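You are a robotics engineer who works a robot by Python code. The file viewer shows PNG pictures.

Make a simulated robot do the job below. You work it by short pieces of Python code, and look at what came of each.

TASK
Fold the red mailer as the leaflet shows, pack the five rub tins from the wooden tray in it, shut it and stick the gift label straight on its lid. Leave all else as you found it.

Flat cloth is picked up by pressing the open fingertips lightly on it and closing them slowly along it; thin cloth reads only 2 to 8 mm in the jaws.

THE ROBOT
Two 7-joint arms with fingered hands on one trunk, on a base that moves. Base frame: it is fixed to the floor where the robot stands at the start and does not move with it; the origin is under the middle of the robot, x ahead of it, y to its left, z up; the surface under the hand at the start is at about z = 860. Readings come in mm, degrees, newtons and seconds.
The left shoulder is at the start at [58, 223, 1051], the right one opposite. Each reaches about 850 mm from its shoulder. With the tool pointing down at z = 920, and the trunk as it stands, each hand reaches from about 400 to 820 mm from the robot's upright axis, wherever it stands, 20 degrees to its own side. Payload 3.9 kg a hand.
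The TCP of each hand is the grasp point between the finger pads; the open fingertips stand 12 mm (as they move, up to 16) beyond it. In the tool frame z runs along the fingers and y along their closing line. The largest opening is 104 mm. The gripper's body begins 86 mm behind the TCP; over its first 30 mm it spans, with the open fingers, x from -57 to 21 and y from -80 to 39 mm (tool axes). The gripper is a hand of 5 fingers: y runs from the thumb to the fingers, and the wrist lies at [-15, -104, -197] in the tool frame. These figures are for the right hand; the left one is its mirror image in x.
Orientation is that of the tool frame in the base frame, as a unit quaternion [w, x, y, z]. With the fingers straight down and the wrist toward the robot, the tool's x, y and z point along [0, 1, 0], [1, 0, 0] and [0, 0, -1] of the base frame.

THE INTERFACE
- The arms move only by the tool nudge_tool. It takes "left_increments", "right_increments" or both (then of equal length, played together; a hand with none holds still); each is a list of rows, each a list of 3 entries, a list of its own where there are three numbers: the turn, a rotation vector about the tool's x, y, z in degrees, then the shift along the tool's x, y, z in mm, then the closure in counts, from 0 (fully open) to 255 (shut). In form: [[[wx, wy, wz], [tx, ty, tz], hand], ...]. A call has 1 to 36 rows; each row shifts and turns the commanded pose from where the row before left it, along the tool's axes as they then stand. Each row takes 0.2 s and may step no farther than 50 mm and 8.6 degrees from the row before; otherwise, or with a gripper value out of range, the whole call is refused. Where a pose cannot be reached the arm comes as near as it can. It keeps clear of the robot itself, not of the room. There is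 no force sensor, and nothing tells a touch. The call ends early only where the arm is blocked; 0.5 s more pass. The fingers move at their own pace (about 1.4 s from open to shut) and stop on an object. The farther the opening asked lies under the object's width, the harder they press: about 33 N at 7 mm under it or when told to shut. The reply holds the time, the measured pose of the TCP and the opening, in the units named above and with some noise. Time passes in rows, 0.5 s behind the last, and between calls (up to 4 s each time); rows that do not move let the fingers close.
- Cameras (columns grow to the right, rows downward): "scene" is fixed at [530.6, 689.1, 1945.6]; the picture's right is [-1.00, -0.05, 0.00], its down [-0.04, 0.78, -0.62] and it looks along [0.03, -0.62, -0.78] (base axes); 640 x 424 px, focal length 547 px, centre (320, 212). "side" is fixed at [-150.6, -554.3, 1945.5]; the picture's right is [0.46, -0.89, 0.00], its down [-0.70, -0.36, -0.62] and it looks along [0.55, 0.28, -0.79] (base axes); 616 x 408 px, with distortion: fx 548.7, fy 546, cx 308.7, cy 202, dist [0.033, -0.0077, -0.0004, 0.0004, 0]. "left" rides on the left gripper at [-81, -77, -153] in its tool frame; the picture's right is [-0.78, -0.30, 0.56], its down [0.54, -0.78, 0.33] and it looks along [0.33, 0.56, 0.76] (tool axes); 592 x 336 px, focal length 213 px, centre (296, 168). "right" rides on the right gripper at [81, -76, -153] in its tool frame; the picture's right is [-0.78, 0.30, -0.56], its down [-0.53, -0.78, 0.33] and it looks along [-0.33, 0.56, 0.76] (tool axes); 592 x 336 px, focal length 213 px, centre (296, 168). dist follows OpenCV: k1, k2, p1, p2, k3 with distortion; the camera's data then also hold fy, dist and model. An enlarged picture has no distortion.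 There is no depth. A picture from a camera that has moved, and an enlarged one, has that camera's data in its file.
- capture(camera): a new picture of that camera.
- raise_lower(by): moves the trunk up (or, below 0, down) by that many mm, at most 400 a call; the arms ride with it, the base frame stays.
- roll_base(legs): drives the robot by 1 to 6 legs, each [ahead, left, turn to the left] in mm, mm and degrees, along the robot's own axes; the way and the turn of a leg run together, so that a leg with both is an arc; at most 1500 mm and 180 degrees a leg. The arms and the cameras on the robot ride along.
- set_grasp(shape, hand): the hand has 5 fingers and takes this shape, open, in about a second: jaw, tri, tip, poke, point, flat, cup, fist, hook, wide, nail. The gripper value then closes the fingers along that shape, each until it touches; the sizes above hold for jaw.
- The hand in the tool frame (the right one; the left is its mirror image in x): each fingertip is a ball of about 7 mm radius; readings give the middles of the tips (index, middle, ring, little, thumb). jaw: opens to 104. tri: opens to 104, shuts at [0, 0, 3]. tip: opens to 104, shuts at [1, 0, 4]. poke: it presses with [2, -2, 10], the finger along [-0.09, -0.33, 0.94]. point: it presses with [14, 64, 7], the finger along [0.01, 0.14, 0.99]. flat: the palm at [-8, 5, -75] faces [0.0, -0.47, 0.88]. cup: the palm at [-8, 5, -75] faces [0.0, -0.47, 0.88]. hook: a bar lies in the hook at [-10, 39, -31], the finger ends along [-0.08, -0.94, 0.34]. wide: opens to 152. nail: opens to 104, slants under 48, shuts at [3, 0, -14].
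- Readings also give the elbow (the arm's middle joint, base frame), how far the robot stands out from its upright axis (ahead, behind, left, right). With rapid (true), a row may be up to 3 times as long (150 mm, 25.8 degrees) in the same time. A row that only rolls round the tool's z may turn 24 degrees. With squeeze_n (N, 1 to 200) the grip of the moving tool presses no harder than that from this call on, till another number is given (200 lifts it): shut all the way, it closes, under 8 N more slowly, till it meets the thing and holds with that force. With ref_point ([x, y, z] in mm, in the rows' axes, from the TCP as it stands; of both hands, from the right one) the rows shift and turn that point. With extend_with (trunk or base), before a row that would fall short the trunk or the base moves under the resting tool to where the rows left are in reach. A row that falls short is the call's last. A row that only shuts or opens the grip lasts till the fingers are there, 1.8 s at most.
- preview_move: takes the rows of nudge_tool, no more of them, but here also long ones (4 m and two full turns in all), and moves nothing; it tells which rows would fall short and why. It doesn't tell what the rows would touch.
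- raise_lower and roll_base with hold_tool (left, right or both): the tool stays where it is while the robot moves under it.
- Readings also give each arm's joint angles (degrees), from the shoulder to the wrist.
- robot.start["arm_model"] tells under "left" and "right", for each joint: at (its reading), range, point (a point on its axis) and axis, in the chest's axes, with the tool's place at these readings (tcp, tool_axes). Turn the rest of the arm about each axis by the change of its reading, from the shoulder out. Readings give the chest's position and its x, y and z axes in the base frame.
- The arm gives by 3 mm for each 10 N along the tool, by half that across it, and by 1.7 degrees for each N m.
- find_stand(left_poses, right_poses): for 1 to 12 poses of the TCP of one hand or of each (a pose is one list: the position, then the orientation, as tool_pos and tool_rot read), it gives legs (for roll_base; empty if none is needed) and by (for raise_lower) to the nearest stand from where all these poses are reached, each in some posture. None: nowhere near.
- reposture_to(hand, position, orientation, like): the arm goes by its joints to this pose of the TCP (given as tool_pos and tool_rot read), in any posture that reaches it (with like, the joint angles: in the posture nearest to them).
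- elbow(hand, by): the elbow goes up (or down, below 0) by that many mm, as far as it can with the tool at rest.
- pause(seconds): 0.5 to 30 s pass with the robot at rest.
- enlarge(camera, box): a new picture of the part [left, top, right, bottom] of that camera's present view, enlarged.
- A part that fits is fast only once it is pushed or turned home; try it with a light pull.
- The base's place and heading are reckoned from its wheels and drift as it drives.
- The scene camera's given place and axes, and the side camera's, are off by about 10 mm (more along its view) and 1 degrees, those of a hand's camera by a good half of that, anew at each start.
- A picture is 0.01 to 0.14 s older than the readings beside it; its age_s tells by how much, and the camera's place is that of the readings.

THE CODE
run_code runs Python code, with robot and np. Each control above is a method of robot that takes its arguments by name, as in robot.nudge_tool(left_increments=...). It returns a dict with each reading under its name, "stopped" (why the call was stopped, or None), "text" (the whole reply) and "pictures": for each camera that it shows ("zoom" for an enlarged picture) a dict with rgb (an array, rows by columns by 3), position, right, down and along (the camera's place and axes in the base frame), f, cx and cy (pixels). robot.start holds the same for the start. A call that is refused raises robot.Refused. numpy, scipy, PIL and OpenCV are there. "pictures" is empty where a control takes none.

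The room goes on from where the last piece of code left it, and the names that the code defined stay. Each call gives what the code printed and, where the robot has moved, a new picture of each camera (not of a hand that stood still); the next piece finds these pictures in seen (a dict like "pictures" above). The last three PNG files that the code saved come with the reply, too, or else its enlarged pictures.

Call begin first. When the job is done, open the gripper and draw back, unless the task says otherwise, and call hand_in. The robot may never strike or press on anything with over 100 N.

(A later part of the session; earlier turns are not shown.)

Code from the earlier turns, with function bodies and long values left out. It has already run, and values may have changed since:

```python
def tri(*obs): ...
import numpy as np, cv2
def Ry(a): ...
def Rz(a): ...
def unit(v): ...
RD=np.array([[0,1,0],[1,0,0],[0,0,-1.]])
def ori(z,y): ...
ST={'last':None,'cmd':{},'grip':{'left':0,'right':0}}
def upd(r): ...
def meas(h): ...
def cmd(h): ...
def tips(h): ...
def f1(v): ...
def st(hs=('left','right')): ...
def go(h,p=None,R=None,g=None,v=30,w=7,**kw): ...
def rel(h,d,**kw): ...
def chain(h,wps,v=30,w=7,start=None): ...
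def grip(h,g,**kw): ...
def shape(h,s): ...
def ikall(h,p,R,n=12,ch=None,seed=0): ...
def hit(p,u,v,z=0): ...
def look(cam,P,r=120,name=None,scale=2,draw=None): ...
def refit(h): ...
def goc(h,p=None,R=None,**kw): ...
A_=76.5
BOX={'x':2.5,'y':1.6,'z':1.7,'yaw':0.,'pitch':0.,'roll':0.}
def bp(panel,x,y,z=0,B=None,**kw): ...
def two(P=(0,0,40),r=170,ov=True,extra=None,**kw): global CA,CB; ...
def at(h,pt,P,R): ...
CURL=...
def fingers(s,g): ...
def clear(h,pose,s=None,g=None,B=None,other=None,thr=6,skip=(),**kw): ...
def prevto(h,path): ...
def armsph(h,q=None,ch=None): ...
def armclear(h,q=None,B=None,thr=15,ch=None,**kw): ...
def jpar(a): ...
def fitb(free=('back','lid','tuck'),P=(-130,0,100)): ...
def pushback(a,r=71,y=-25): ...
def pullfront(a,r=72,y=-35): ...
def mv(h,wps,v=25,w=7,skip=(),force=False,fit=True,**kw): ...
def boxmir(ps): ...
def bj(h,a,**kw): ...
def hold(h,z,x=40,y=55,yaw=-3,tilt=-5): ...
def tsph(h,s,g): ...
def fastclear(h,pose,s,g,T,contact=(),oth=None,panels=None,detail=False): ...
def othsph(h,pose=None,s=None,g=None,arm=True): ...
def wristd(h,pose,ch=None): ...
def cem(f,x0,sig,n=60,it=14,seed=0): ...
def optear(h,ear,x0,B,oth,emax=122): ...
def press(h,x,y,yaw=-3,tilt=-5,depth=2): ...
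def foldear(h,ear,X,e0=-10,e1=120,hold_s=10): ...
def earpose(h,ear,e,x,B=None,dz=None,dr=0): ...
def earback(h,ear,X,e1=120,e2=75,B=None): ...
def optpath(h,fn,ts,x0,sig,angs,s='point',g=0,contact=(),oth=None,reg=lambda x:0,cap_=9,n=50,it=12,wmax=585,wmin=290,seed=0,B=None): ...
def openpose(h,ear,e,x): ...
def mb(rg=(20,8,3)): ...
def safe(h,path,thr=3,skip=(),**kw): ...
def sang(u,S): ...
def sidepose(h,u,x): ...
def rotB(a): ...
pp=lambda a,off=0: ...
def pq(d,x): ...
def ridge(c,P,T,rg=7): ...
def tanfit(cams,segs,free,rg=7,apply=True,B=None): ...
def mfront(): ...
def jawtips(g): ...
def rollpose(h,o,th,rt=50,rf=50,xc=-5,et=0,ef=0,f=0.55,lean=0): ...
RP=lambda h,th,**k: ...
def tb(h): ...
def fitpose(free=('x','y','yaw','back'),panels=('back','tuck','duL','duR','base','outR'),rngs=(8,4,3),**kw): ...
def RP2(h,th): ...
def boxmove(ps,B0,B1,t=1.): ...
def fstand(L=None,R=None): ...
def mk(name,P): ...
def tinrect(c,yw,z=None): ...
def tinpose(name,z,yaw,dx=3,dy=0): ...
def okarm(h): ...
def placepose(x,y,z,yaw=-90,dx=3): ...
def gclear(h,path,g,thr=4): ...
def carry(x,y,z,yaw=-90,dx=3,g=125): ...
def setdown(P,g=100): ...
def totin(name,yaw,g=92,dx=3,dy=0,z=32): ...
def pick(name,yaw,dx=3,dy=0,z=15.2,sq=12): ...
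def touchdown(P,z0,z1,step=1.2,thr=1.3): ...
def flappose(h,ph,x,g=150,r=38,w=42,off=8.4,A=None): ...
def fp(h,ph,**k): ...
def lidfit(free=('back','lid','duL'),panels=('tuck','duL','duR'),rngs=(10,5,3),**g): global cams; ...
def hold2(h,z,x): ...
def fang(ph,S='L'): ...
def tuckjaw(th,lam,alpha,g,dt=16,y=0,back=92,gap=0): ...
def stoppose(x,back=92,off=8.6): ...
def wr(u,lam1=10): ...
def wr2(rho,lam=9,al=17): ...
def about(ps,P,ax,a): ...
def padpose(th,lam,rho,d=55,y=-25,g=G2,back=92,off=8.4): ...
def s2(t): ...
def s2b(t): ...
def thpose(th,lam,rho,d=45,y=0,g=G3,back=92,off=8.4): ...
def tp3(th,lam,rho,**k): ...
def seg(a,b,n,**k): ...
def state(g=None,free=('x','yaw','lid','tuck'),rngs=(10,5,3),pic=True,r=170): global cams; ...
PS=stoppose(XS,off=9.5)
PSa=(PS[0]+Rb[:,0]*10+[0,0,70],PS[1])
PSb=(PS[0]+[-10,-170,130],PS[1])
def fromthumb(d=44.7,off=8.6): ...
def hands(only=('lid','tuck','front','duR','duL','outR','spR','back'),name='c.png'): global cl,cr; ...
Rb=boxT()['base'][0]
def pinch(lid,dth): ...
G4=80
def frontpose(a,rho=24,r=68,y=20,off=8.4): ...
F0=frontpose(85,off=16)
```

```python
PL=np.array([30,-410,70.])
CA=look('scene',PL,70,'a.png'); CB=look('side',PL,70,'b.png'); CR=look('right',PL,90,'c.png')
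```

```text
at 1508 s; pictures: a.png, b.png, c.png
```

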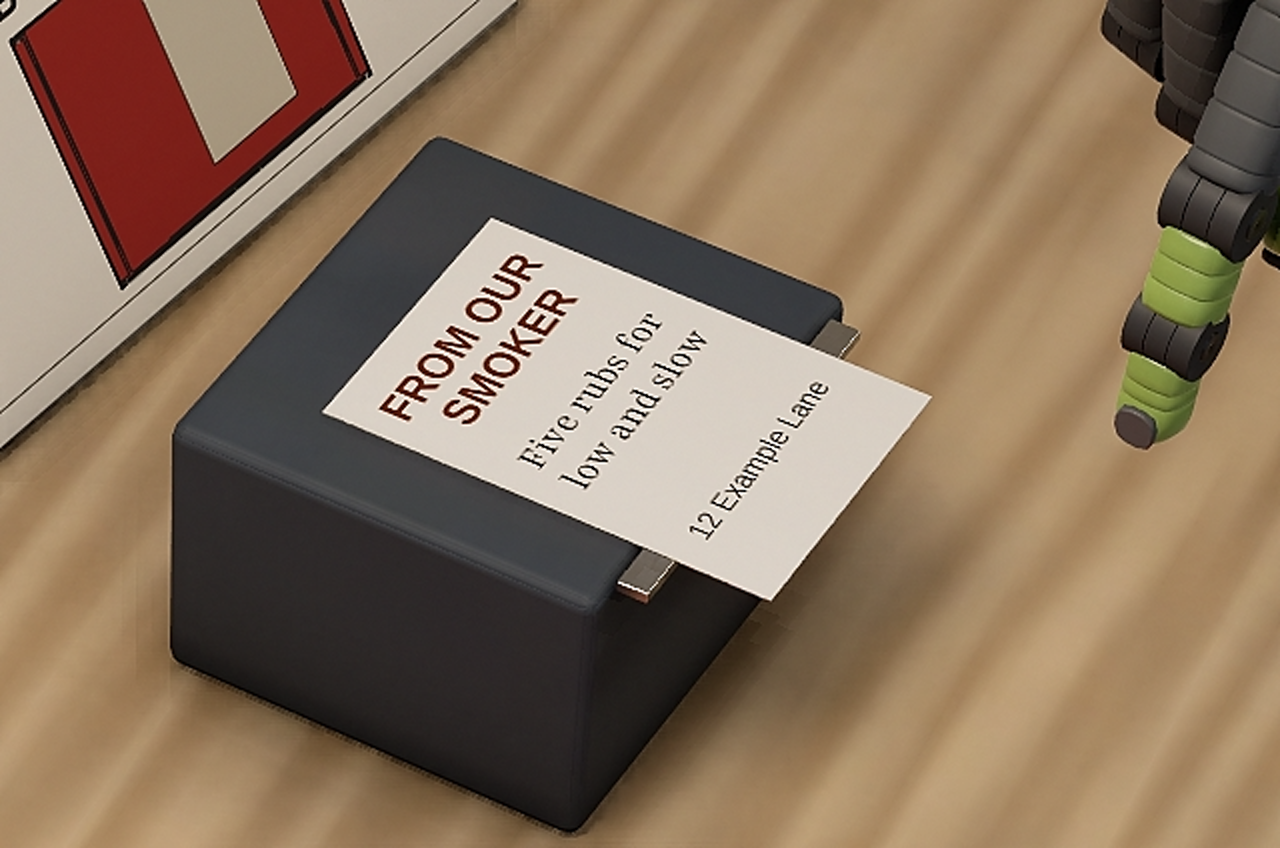

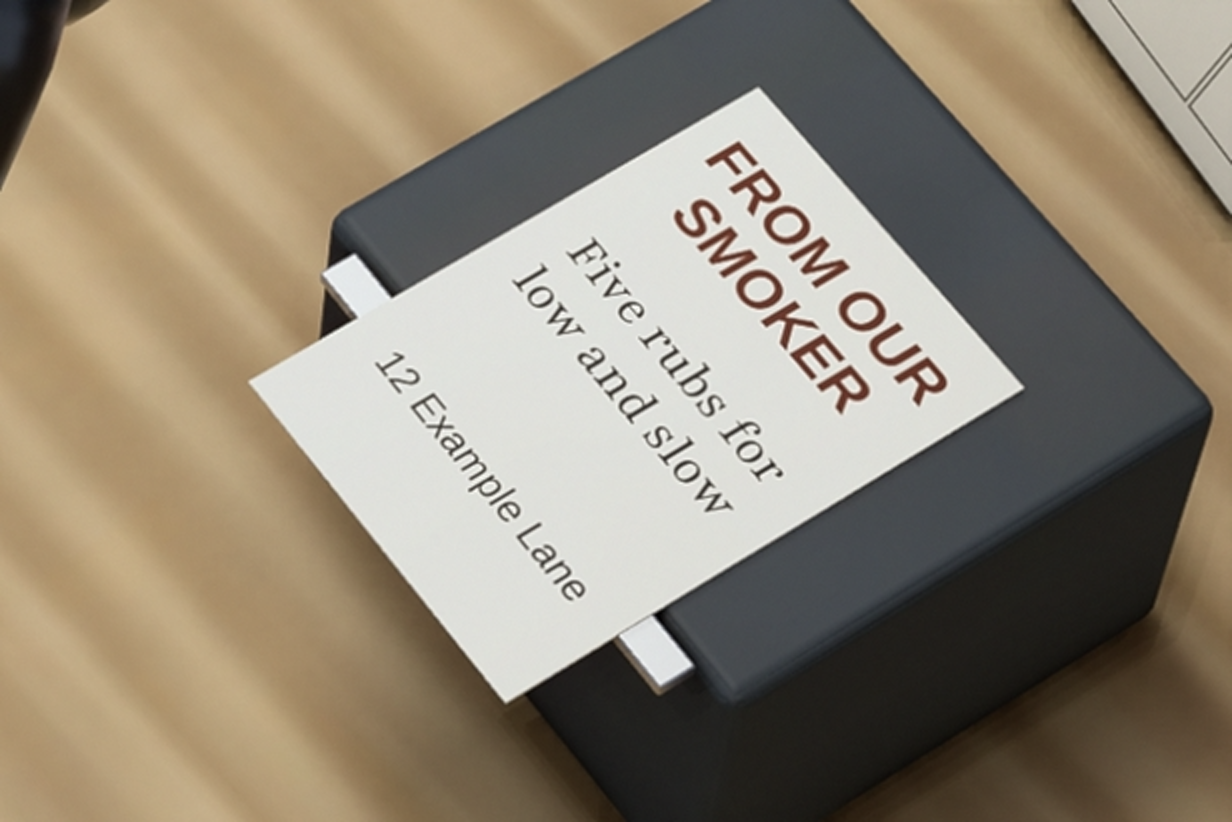

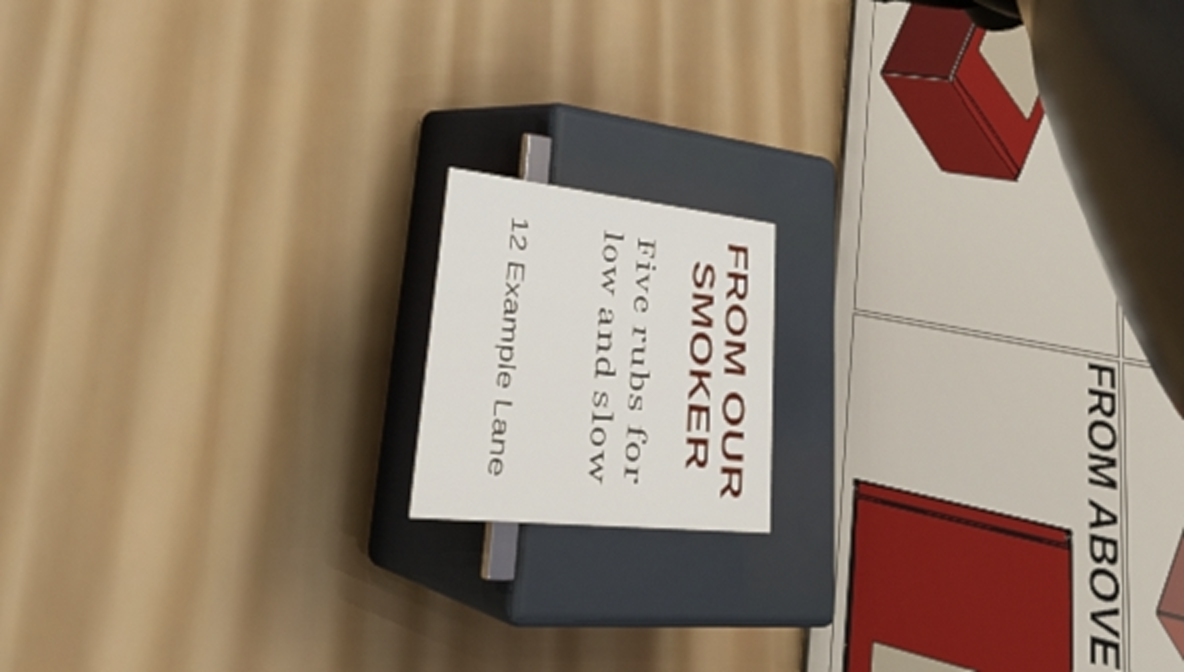

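```python
a=[(323,412),(492,218),(932,397),(771,601)]; b=[(759,87),(1024,388),(506,704),(249,381)]; r_=[(776,223),(770,533),(409,518),(450,167)]
LC=[]
for i in range(4):
    t=tri((CA,*a[i]),(CB,*b[i])); print(t); LC.append(np.array(t[0] if isinstance(t,tuple) else t))
LC=np.array(LC)
for i in range(4): print('hand cam',f1(hit(CR,*r_[i],LC[i][2])-LC[i]))
print('lip',tri((CA,648,596),(CB,322,270)),tri((CA,860,328),(CB,660,688)))
ax=unit((LC[0]+LC[1]-LC[2]-LC[3])*[1,1,0]); LY=np.degrees(np.arctan2(ax[1],ax[0])); NE=(LC[2]+LC[3])/2; print('yaw',LY,'near mid',NE,'len',np.linalg.norm((LC[0]+LC[1])/2-NE),'wid',np.linalg.norm(LC[0]-LC[1]))
RU=ori((1,0,0),(0,0,-1))
PK=(NE+ax*9,Rz(LY)@RU)
PP=(bp('base',-46,-19.5,116),Rz(BOX['yaw'])@Ry(18)@RU)
for nm,ps in (('pick',PK),('place',PP)):
    print(nm,round(wristd('right',ps)))
    for m,q,el in ikall('right',*ps,n=24)[:8]: print('  ',round(m),f1(q),f1(el))
```

```text
(array([  94.11882368, -378.16816279,   74.67722236]), [0.2, 0.2])
(array([  86.2282341 , -453.88484145,   74.7250845 ]), [0.2, 0.2])
(array([ -27.15271255, -442.3997687 ,   74.41210377]), [0.1, 0.1])
(array([ -19.40730243, -366.47208675,   74.67742614]), [0.2, 0.2])
hand cam [1.7, -3.1, -0.0]
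hand cam [0.9, -3.8, 0.0]
hand cam [0.1, -2.8, 0.0]
hand cam [0.7, -2.3, 0.0]
lip (array([   5.96433458, -357.00987564,   73.94427175]), [0.5, 0.5]) (array([  -4.20526767, -456.64360542,   74.168248  ]), [0.1, 0.1])
yaw -5.833180826474852 near mid [ -23.28000749 -404.43592773   74.54476495] len 114.04416157411168 wid 76.12673066218026
pick 375
   29 [44.7, 75.1, -57.0, 114.5, 27.3, -48.2, -115.7] [-459.3, -534.3, 227.4]
   29 [26.2, 69.5, -33.6, 114.5, 28.8, -52.2, -125.5] [-469.6, -525.0, 186.6]
   29 [49.6, 75.8, -62.8, 114.5, 27.0, -47.5, -113.9] [-457.1, -535.3, 234.8]
   29 [72.9, 77.2, -89.4, 114.5, 25.2, -44.9, -106.5] [-447.7, -537.1, 263.6]
   29 [86.2, 76.8, -104.6, 114.5, 24.0, -43.5, -102.2] [-442.0, -536.6, 278.9]
   16 [-45.5, 130.7, 5.7, 114.5, -0.1, -35.3, -45.8] [-359.8, -469.2, 422.6]
   15 [11.7, 42.2, -0.2, 114.5, 27.3, -67.0, -156.7] [-477.5, -442.4, 58.1]
   14 [28.7, -8.6, 37.0, 114.5, 6.1, -85.1, 146.6] [-377.5, -185.5, 7.9]
place 316
   17 [128.6, 5.6, -123.3, 127.4, -113.1, 61.5, 123.7] [-260.4, -237.5, 476.3]
   17 [97.7, 17.2, -97.4, 127.4, 56.2, -92.4, -73.1] [-215.5, -300.6, 317.9]
   12 [144.3, -7.3, -135.1, 127.4, 69.4, -41.2, -46.0] [-319.7, -166.5, 537.6]
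   9 [147.9, -11.1, -137.6, 127.4, -110.8, 36.0, 137.2] [-337.5, -145.7, 546.8]
   6 [76.8, 16.6, -79.4, 127.4, 44.7, -109.1, -87.0] [-225.7, -297.7, 208.7]
   6 [76.5, 16.5, -79.2, 127.4, -135.5, 109.3, 92.8] [-226.0, -297.3, 207.3]
   3 [73.4, 15.9, -76.5, 127.4, 42.3, -111.5, -89.8] [-230.2, -294.1, 191.3]
   3 [73.1, 15.9, -76.2, 127.4, 42.1, -111.7, -90.0] [-230.6, -293.8, 189.9]
at 1508 s; pictures: none, as the robot has not moved
```

```python
RK=Rz(LY)@RU
Ph=(NE-ax*110+[0,0,95],RK); Pp=(NE-ax*45,RK)
pth=chain('right',[Ph,Pp,PK,(PK[0]+[-30,0,70],RK),(PP[0]+[0,0,50],PP[1]),PP],v=50,w=8.5); print(len(pth),prevto('right',pth[:36]))
print(safe('right',chain('right',[Ph],v=8,w=4),thr=20))
mv('right',[Ph],v=25,w=7); st('right'); okarm('right')
for s in ('tri','jaw'):
    shape('right',s); grip('right',255,squeeze_n=8); print(s,ST['last']['right_gripper_width'],ST['last']['right_fingertips'])
    z=look('scene',cmd('right')[0]-ax*30,70,s+'.png')
```

```text
33 every row is in reach
{}
right point p [-131.8, -393.1, 170.0] err [0.5, 0.1, 0.4] aerr 0.3 z [1.0, -0.1, 0.0] y [0.0, 0.01, -1.0] w 0.0 q [77, 98, -80, 142, 39, -55, -112] elb [-560, -547, 306]
tri 0.0 [[9.2, 1.5, 4.1], [-8.7, 3.4, 4.0], [-25.0, -7.2, -55.9], [-36.0, -8.0, -61.8], [-0.1, -8.3, 3.2]]
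jaw 21.0 [[5.1, 49.9, 4.5], [-11.4, 2.9, 4.3], [-28.6, 19.2, 0.1], [-43.3, 28.1, -12.2], [1.0, -2.2, 1.5]]
at 1526 s; pictures: scene, right, side, tri.png, jaw.png
```

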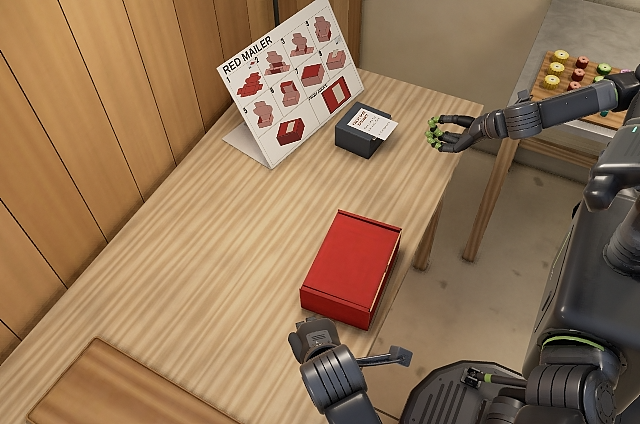

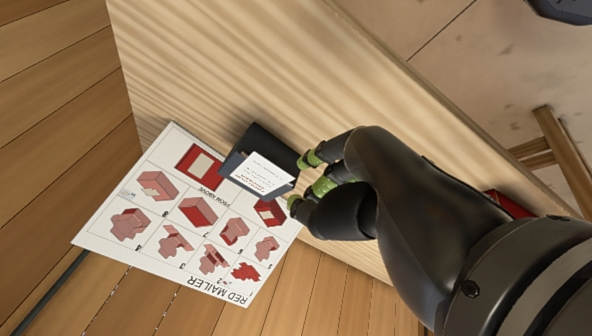

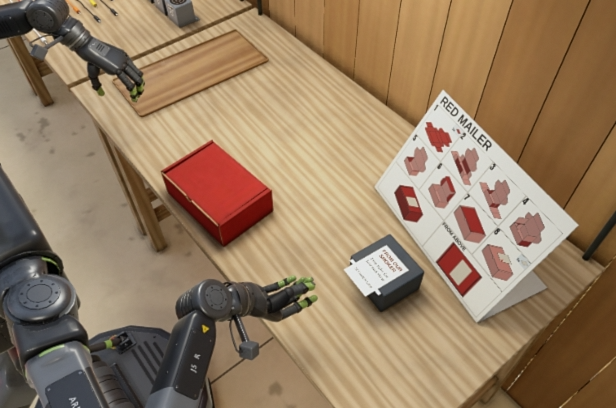

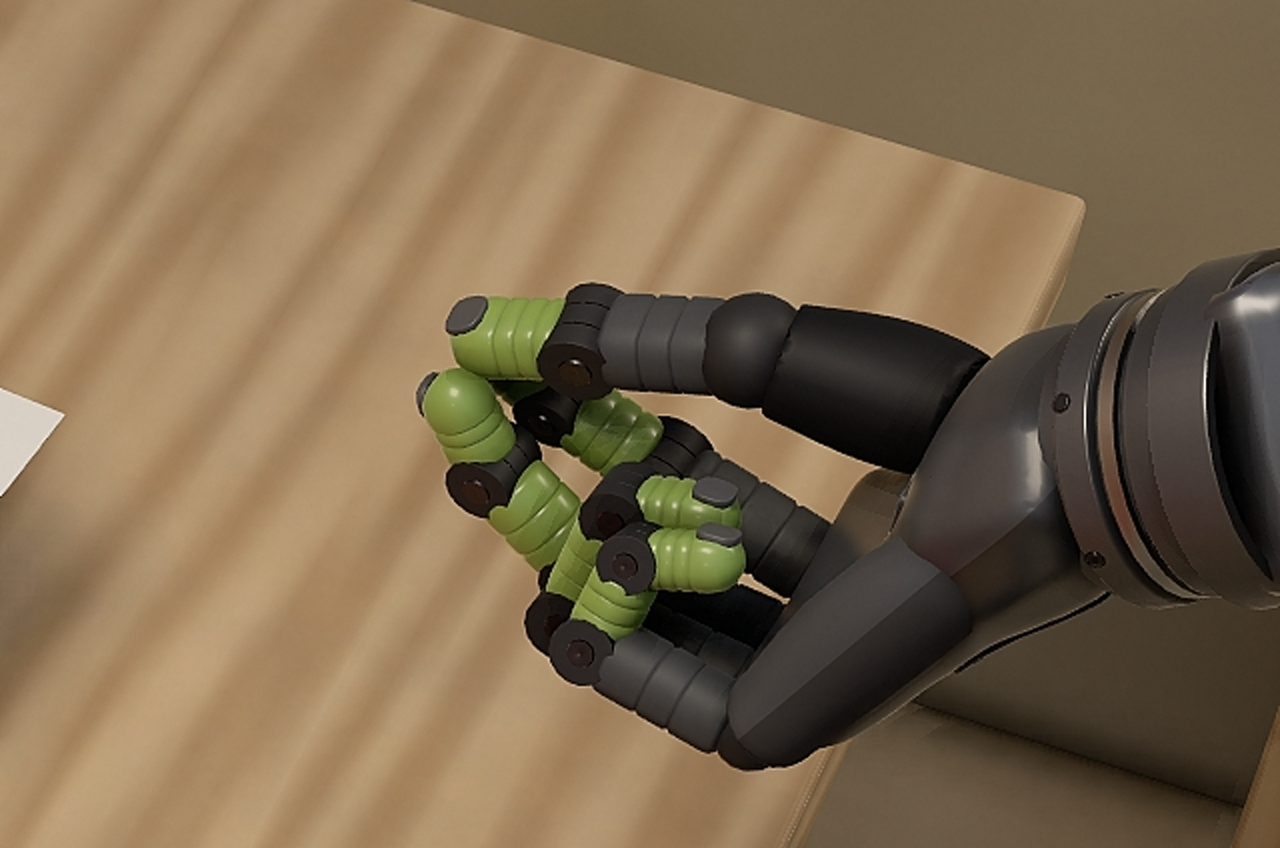

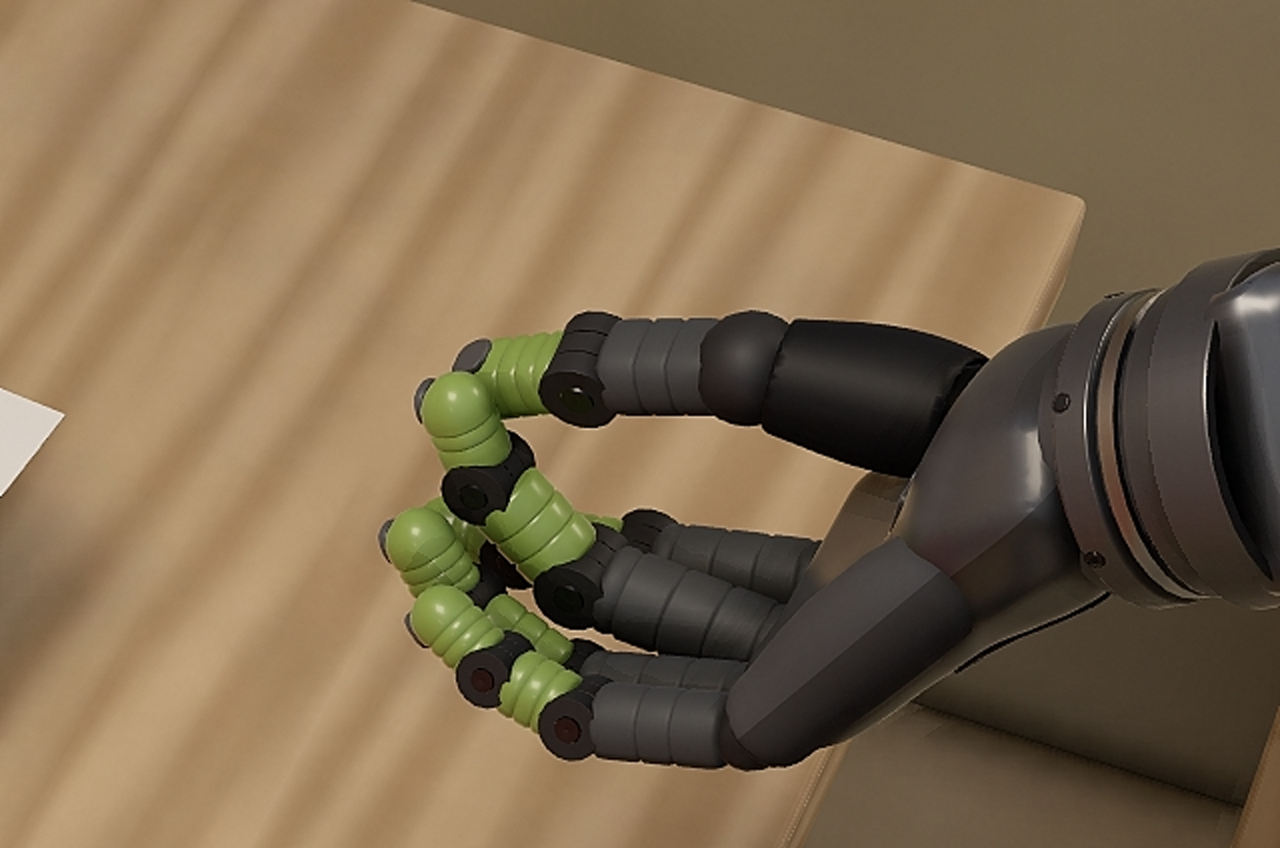

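```python
grip('right',255,squeeze_n=33); print(ST['last']['right_fingertips'])
shape('right','tri')
def ft(): r=ST['last']; F=r['right_fingertips']; return r['right_gripper_width'],F[0],F[1],F[4]
for sq in (10,15,25):
    grip('right',200,squeeze_n=33); upd(robot.pause(seconds=0.5)); print('open',ft())
    grip('right',255,squeeze_n=sq); print(sq,ft()); upd(robot.pause(seconds=1)); print(sq,ft())
grip('right',200,squeeze_n=33); grip('right',235); print(235,ft()); grip('right',200); print(ft())
```

```text
[[6.2, 37.5, 6.6], [-8.8, -4.2, -0.1], [-28.9, 22.7, 0.0], [-43.2, 24.8, -12.4], [5.3, 21.0, -9.2]]
open (21.3, [8.2, 18.3, 4.3], [-8.1, 17.9, 3.7], [-1.0, -19.3, 2.8])
10 (0.0, [9.4, 3.1, 4.2], [-8.3, 4.4, 4.5], [-0.5, -3.7, 3.3])
10 (0.0, [9.4, 3.1, 4.2], [-9.7, 3.1, 4.2], [0.5, -2.8, 2.9])
open (21.7, [9.3, 18.0, 3.8], [-9.2, 19.0, 4.0], [0.0, -19.1, 3.2])
15 (0.0, [9.1, 2.7, 4.1], [-9.3, 3.4, 2.4], [-0.3, -2.5, 1.8])
15 (0.0, [9.1, 2.1, 3.6], [-10.1, 2.1, 2.5], [0.1, -1.8, 2.2])
open (21.8, [7.8, 17.9, 4.4], [-9.0, 17.0, 4.5], [0.1, -19.1, 4.3])
25 (0.0, [9.3, 4.9, 3.7], [-8.7, 4.9, 2.6], [0.0, -3.3, 3.6])
25 (0.0, [10.5, -3.0, 1.1], [-9.6, -4.9, -2.1], [1.0, 12.8, -3.6])
235 (5.4, [6.9, -0.5, 0.2], [-10.0, -5.5, -4.7], [0.2, 8.7, -4.5])
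(10.6, [6.9, -0.7, -1.9], [-9.7, -2.8, -7.1], [-0.6, 9.4, -6.7])
at 1556 s; pictures: scene, right, side
```

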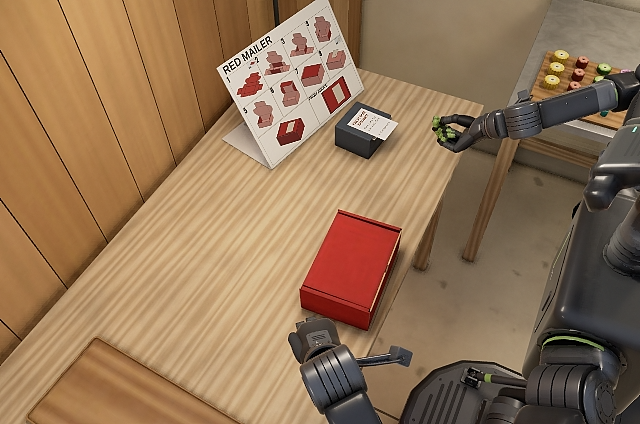

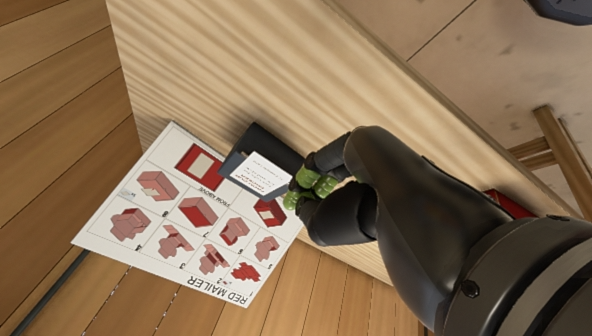

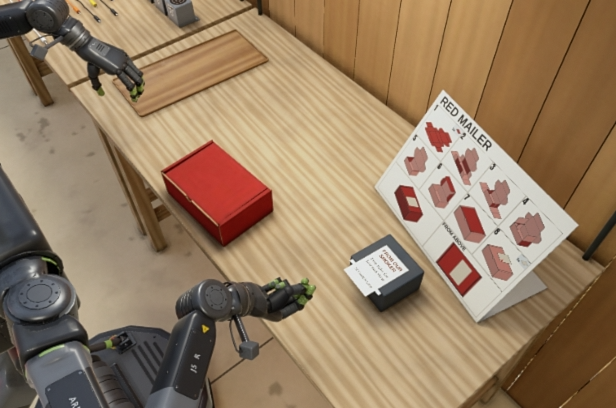

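```python
grip('right',0,squeeze_n=33); upd(robot.pause(seconds=1)); print(ft())
shape('right','tri'); print(ft())
for sq in (5,8):
    grip('right',205,squeeze_n=20); upd(robot.pause(seconds=0.5)); print('open',ft())
    grip('right',255,squeeze_n=sq); print(sq,ft()); upd(robot.pause(seconds=2)); print(sq,ft())
    grip('right',150,squeeze_n=20); print('150',ft())
grip('right',195); print(ft()); st('right')
```

```text
(95.5, [9.5, 58.6, 3.0], [-8.9, 58.8, 4.0], [0.2, -59.9, 1.0])
(95.5, [9.5, 58.6, 3.0], [-8.9, 58.8, 4.0], [0.2, -59.9, 1.0])
open (21.0, [8.8, 17.4, 4.0], [-9.1, 16.7, 3.8], [0.0, -18.7, 3.1])
5 (0.1, [8.8, 4.4, 4.0], [-8.7, 4.9, 4.1], [0.1, -4.5, 2.6])
5 (0.1, [8.8, 4.4, 4.0], [-8.7, 4.9, 4.1], [0.1, -4.5, 2.6])
150 (42.0, [9.1, 29.1, 4.2], [-8.6, 28.6, 4.3], [-0.4, -29.9, 3.9])
open (20.9, [9.0, 16.7, 4.5], [-8.7, 16.4, 4.1], [-0.4, -17.8, 3.7])
8 (0.1, [8.9, 2.6, 3.7], [-9.5, 2.6, 2.6], [0.5, -4.7, 3.1])
8 (0.1, [8.9, 2.6, 3.7], [-8.8, 2.4, 3.2], [0.0, -4.0, 2.3])
150 (41.2, [8.6, 28.8, 3.8], [-8.8, 27.8, 4.2], [-0.5, -29.4, 2.9])
(24.2, [9.1, 18.6, 4.1], [-8.8, 18.9, 4.4], [0.1, -20.8, 3.0])
right tri p [-132.5, -394.4, 169.8] err [-0.1, -1.2, 0.2] aerr 0.5 z [0.99, -0.11, 0.0] y [0.0, 0.0, -1.0] w 24.2 q [77, 98, -80, 142, 39, -55, -112] elb [-560, -547, 306]
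at 1582 s; pictures: scene, right, side
```

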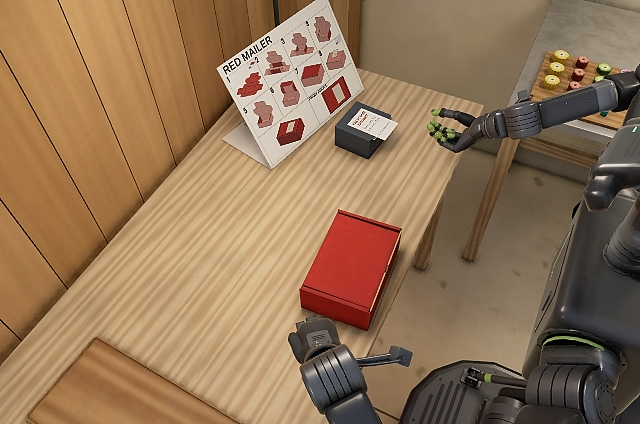

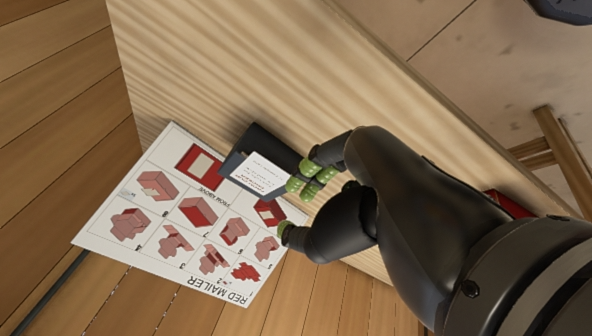

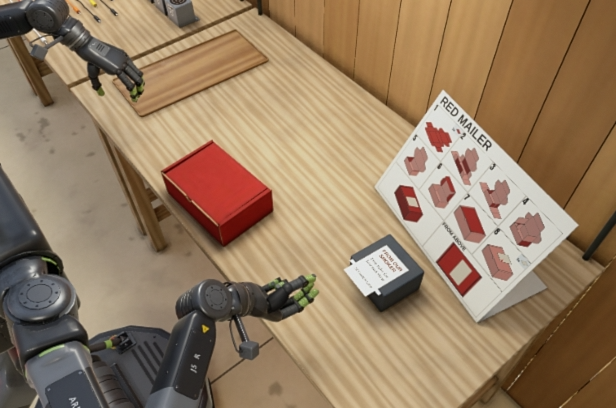

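```python
_f0=fingers
def fingers(s,g):
    if s=='tri':
        d=_f0('jaw',g); d['i']=d['i']+[2.5,0,0]; d['m']=d['m']+[2,0,0]; d['r']=CURL['r']; d['l']=CURL['l']; return d
    return _f0(s,g)
NEa=NE+[0.8,-3,0]
goc('right',NEa-ax*30,RK,v=15); st('right'); okarm('right')
Lq=np.vstack([LC,LC[:1]])
two(NE-ax*10,65,ov=False,extra=list(tips('right')[[0,1,4]])+[Lq])
CR=look('right',NE+ax*35,75,'c.png',draw=[Lq+[0.8,-3,0]]+list(tips('right')[[0,1,4]]))
```

```text
right tri p [-50.9, -404.5, 73.0] err [1.1, -0.2, -1.1] aerr 0.3 z [0.99, -0.1, 0.0] y [0.0, 0.0, -1.0] w 23.3 q [67, 82, -87, 121, 20, -46, -102] elb [-473, -547, 271]
at 1585 s; pictures: scene, right, side, a.png, b.png, c.png
```

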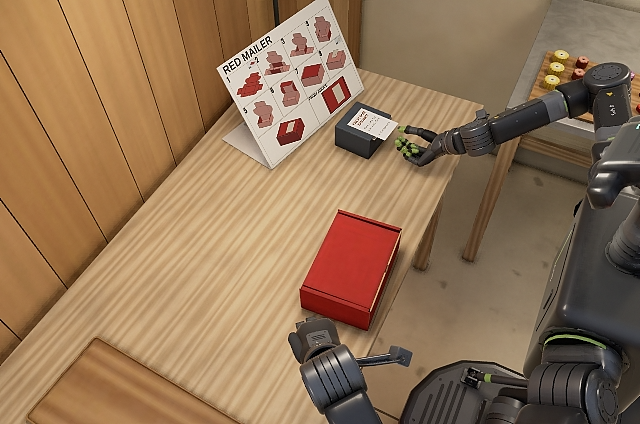

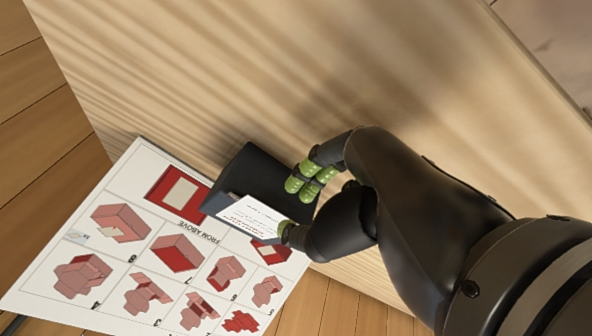

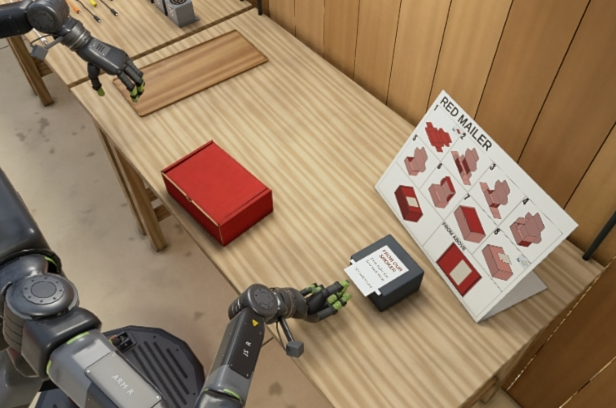

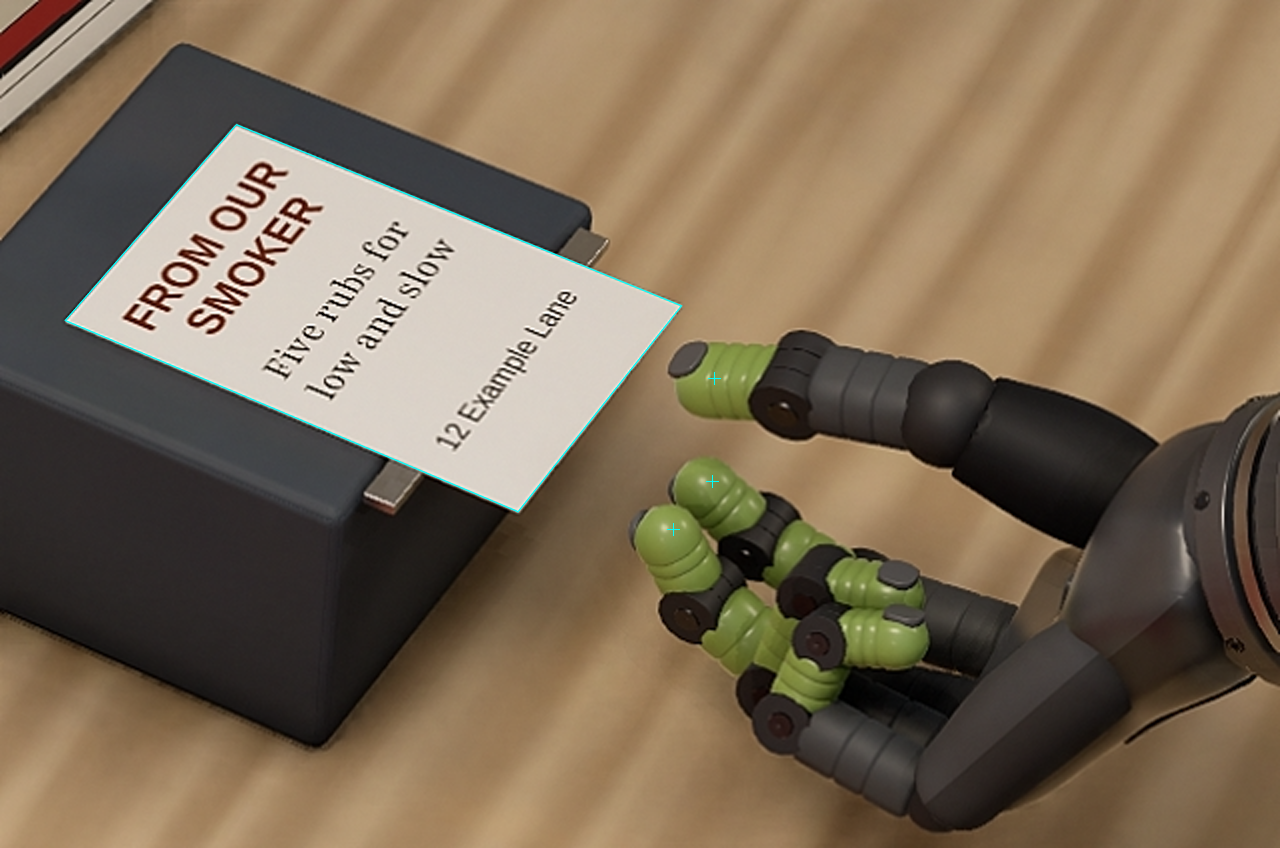

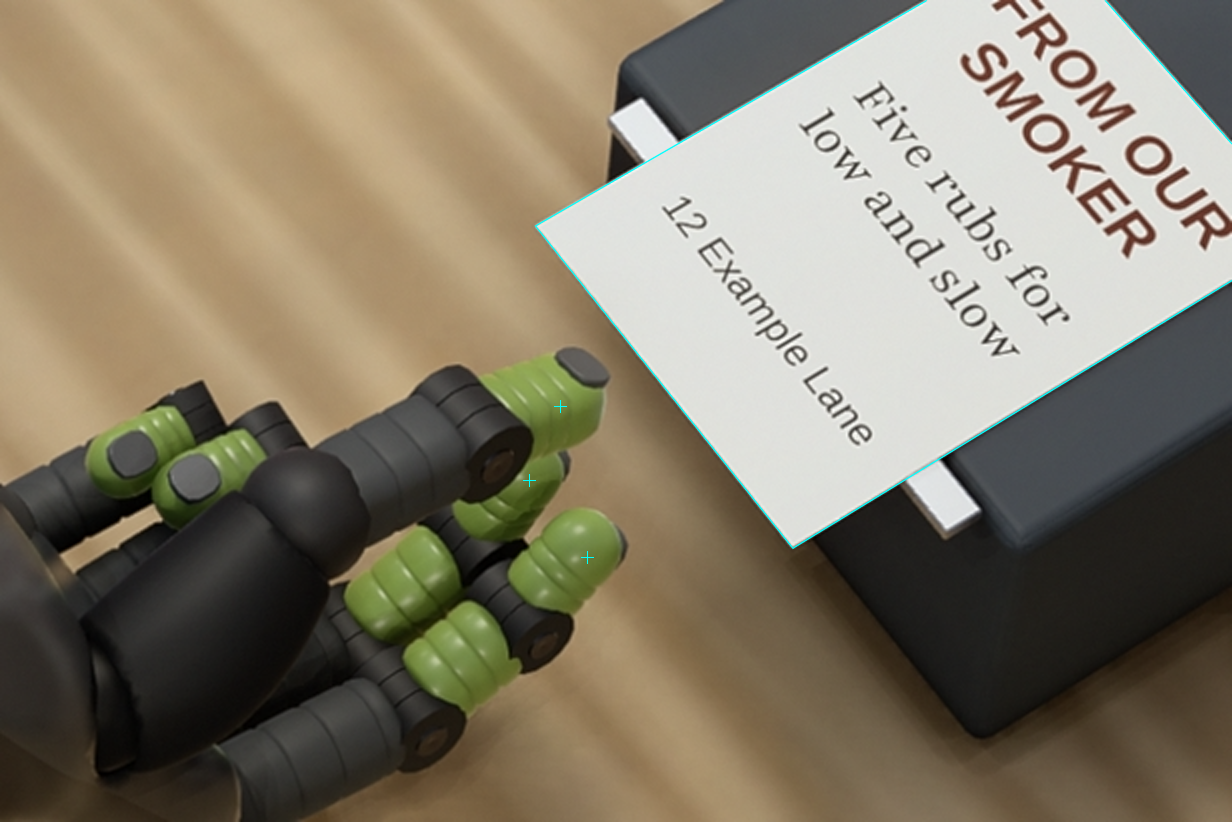

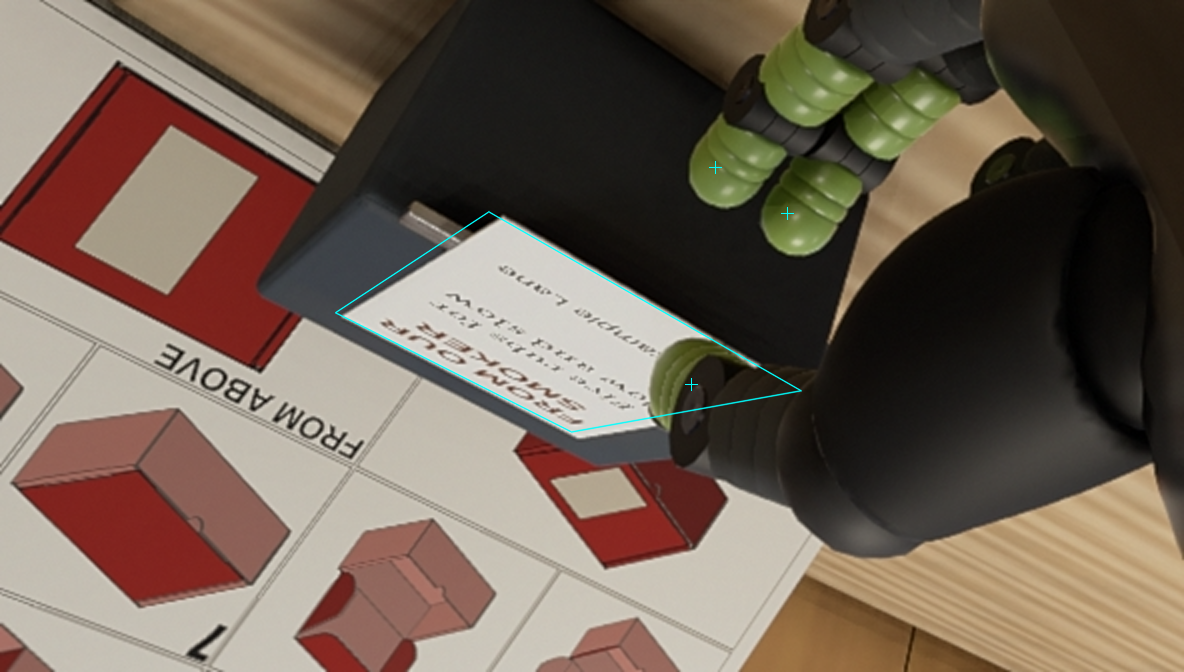

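```python
tgt=NE+ax*7.5+[0,-0.5,-0.2]
go('right',tgt-ax*12,RK,v=6); go('right',tgt,RK,v=3)
e=np.mean([ (upd(robot.pause(seconds=0.5)),meas('right')[0])[1] for _ in range(3)],0)-tgt; print('err',f1(e))
if np.linalg.norm(e)>0.7: go('right',cmd('right')[0]-e,v=2); print(f1(meas('right')[0]-tgt))
grip('right',222,squeeze_n=6); print(ft())
grip('right',255,squeeze_n=6); upd(robot.pause(seconds=1)); print(ft()); st('right')
two(NE+ax*20,65,ov=False,extra=[Lq])
CR=look('right',NE+ax*35,75,'c.png')
```

```text
err [-2.5, -0.6, -1.7]
[1.1, 1.2, 0.5]
(13.8, [7.9, 12.0, 2.5], [-9.2, 12.5, 2.7], [0.9, -11.3, 3.5])
(0.0, [8.8, 2.4, 4.3], [-8.9, 5.1, 4.1], [0.1, -8.0, 4.4])
right tri p [-14.6, -404.1, 75.0] err [-1.3, 1.0, -1.1] aerr 0.5 z [0.99, -0.1, 0.0] y [0.0, 0.01, -1.0] w 0.0 q [69, 77, -86, 115, 24, -45, -106] elb [-447, -538, 261]
at 1594 s; pictures: scene, right, side, a.png, b.png, c.png
```

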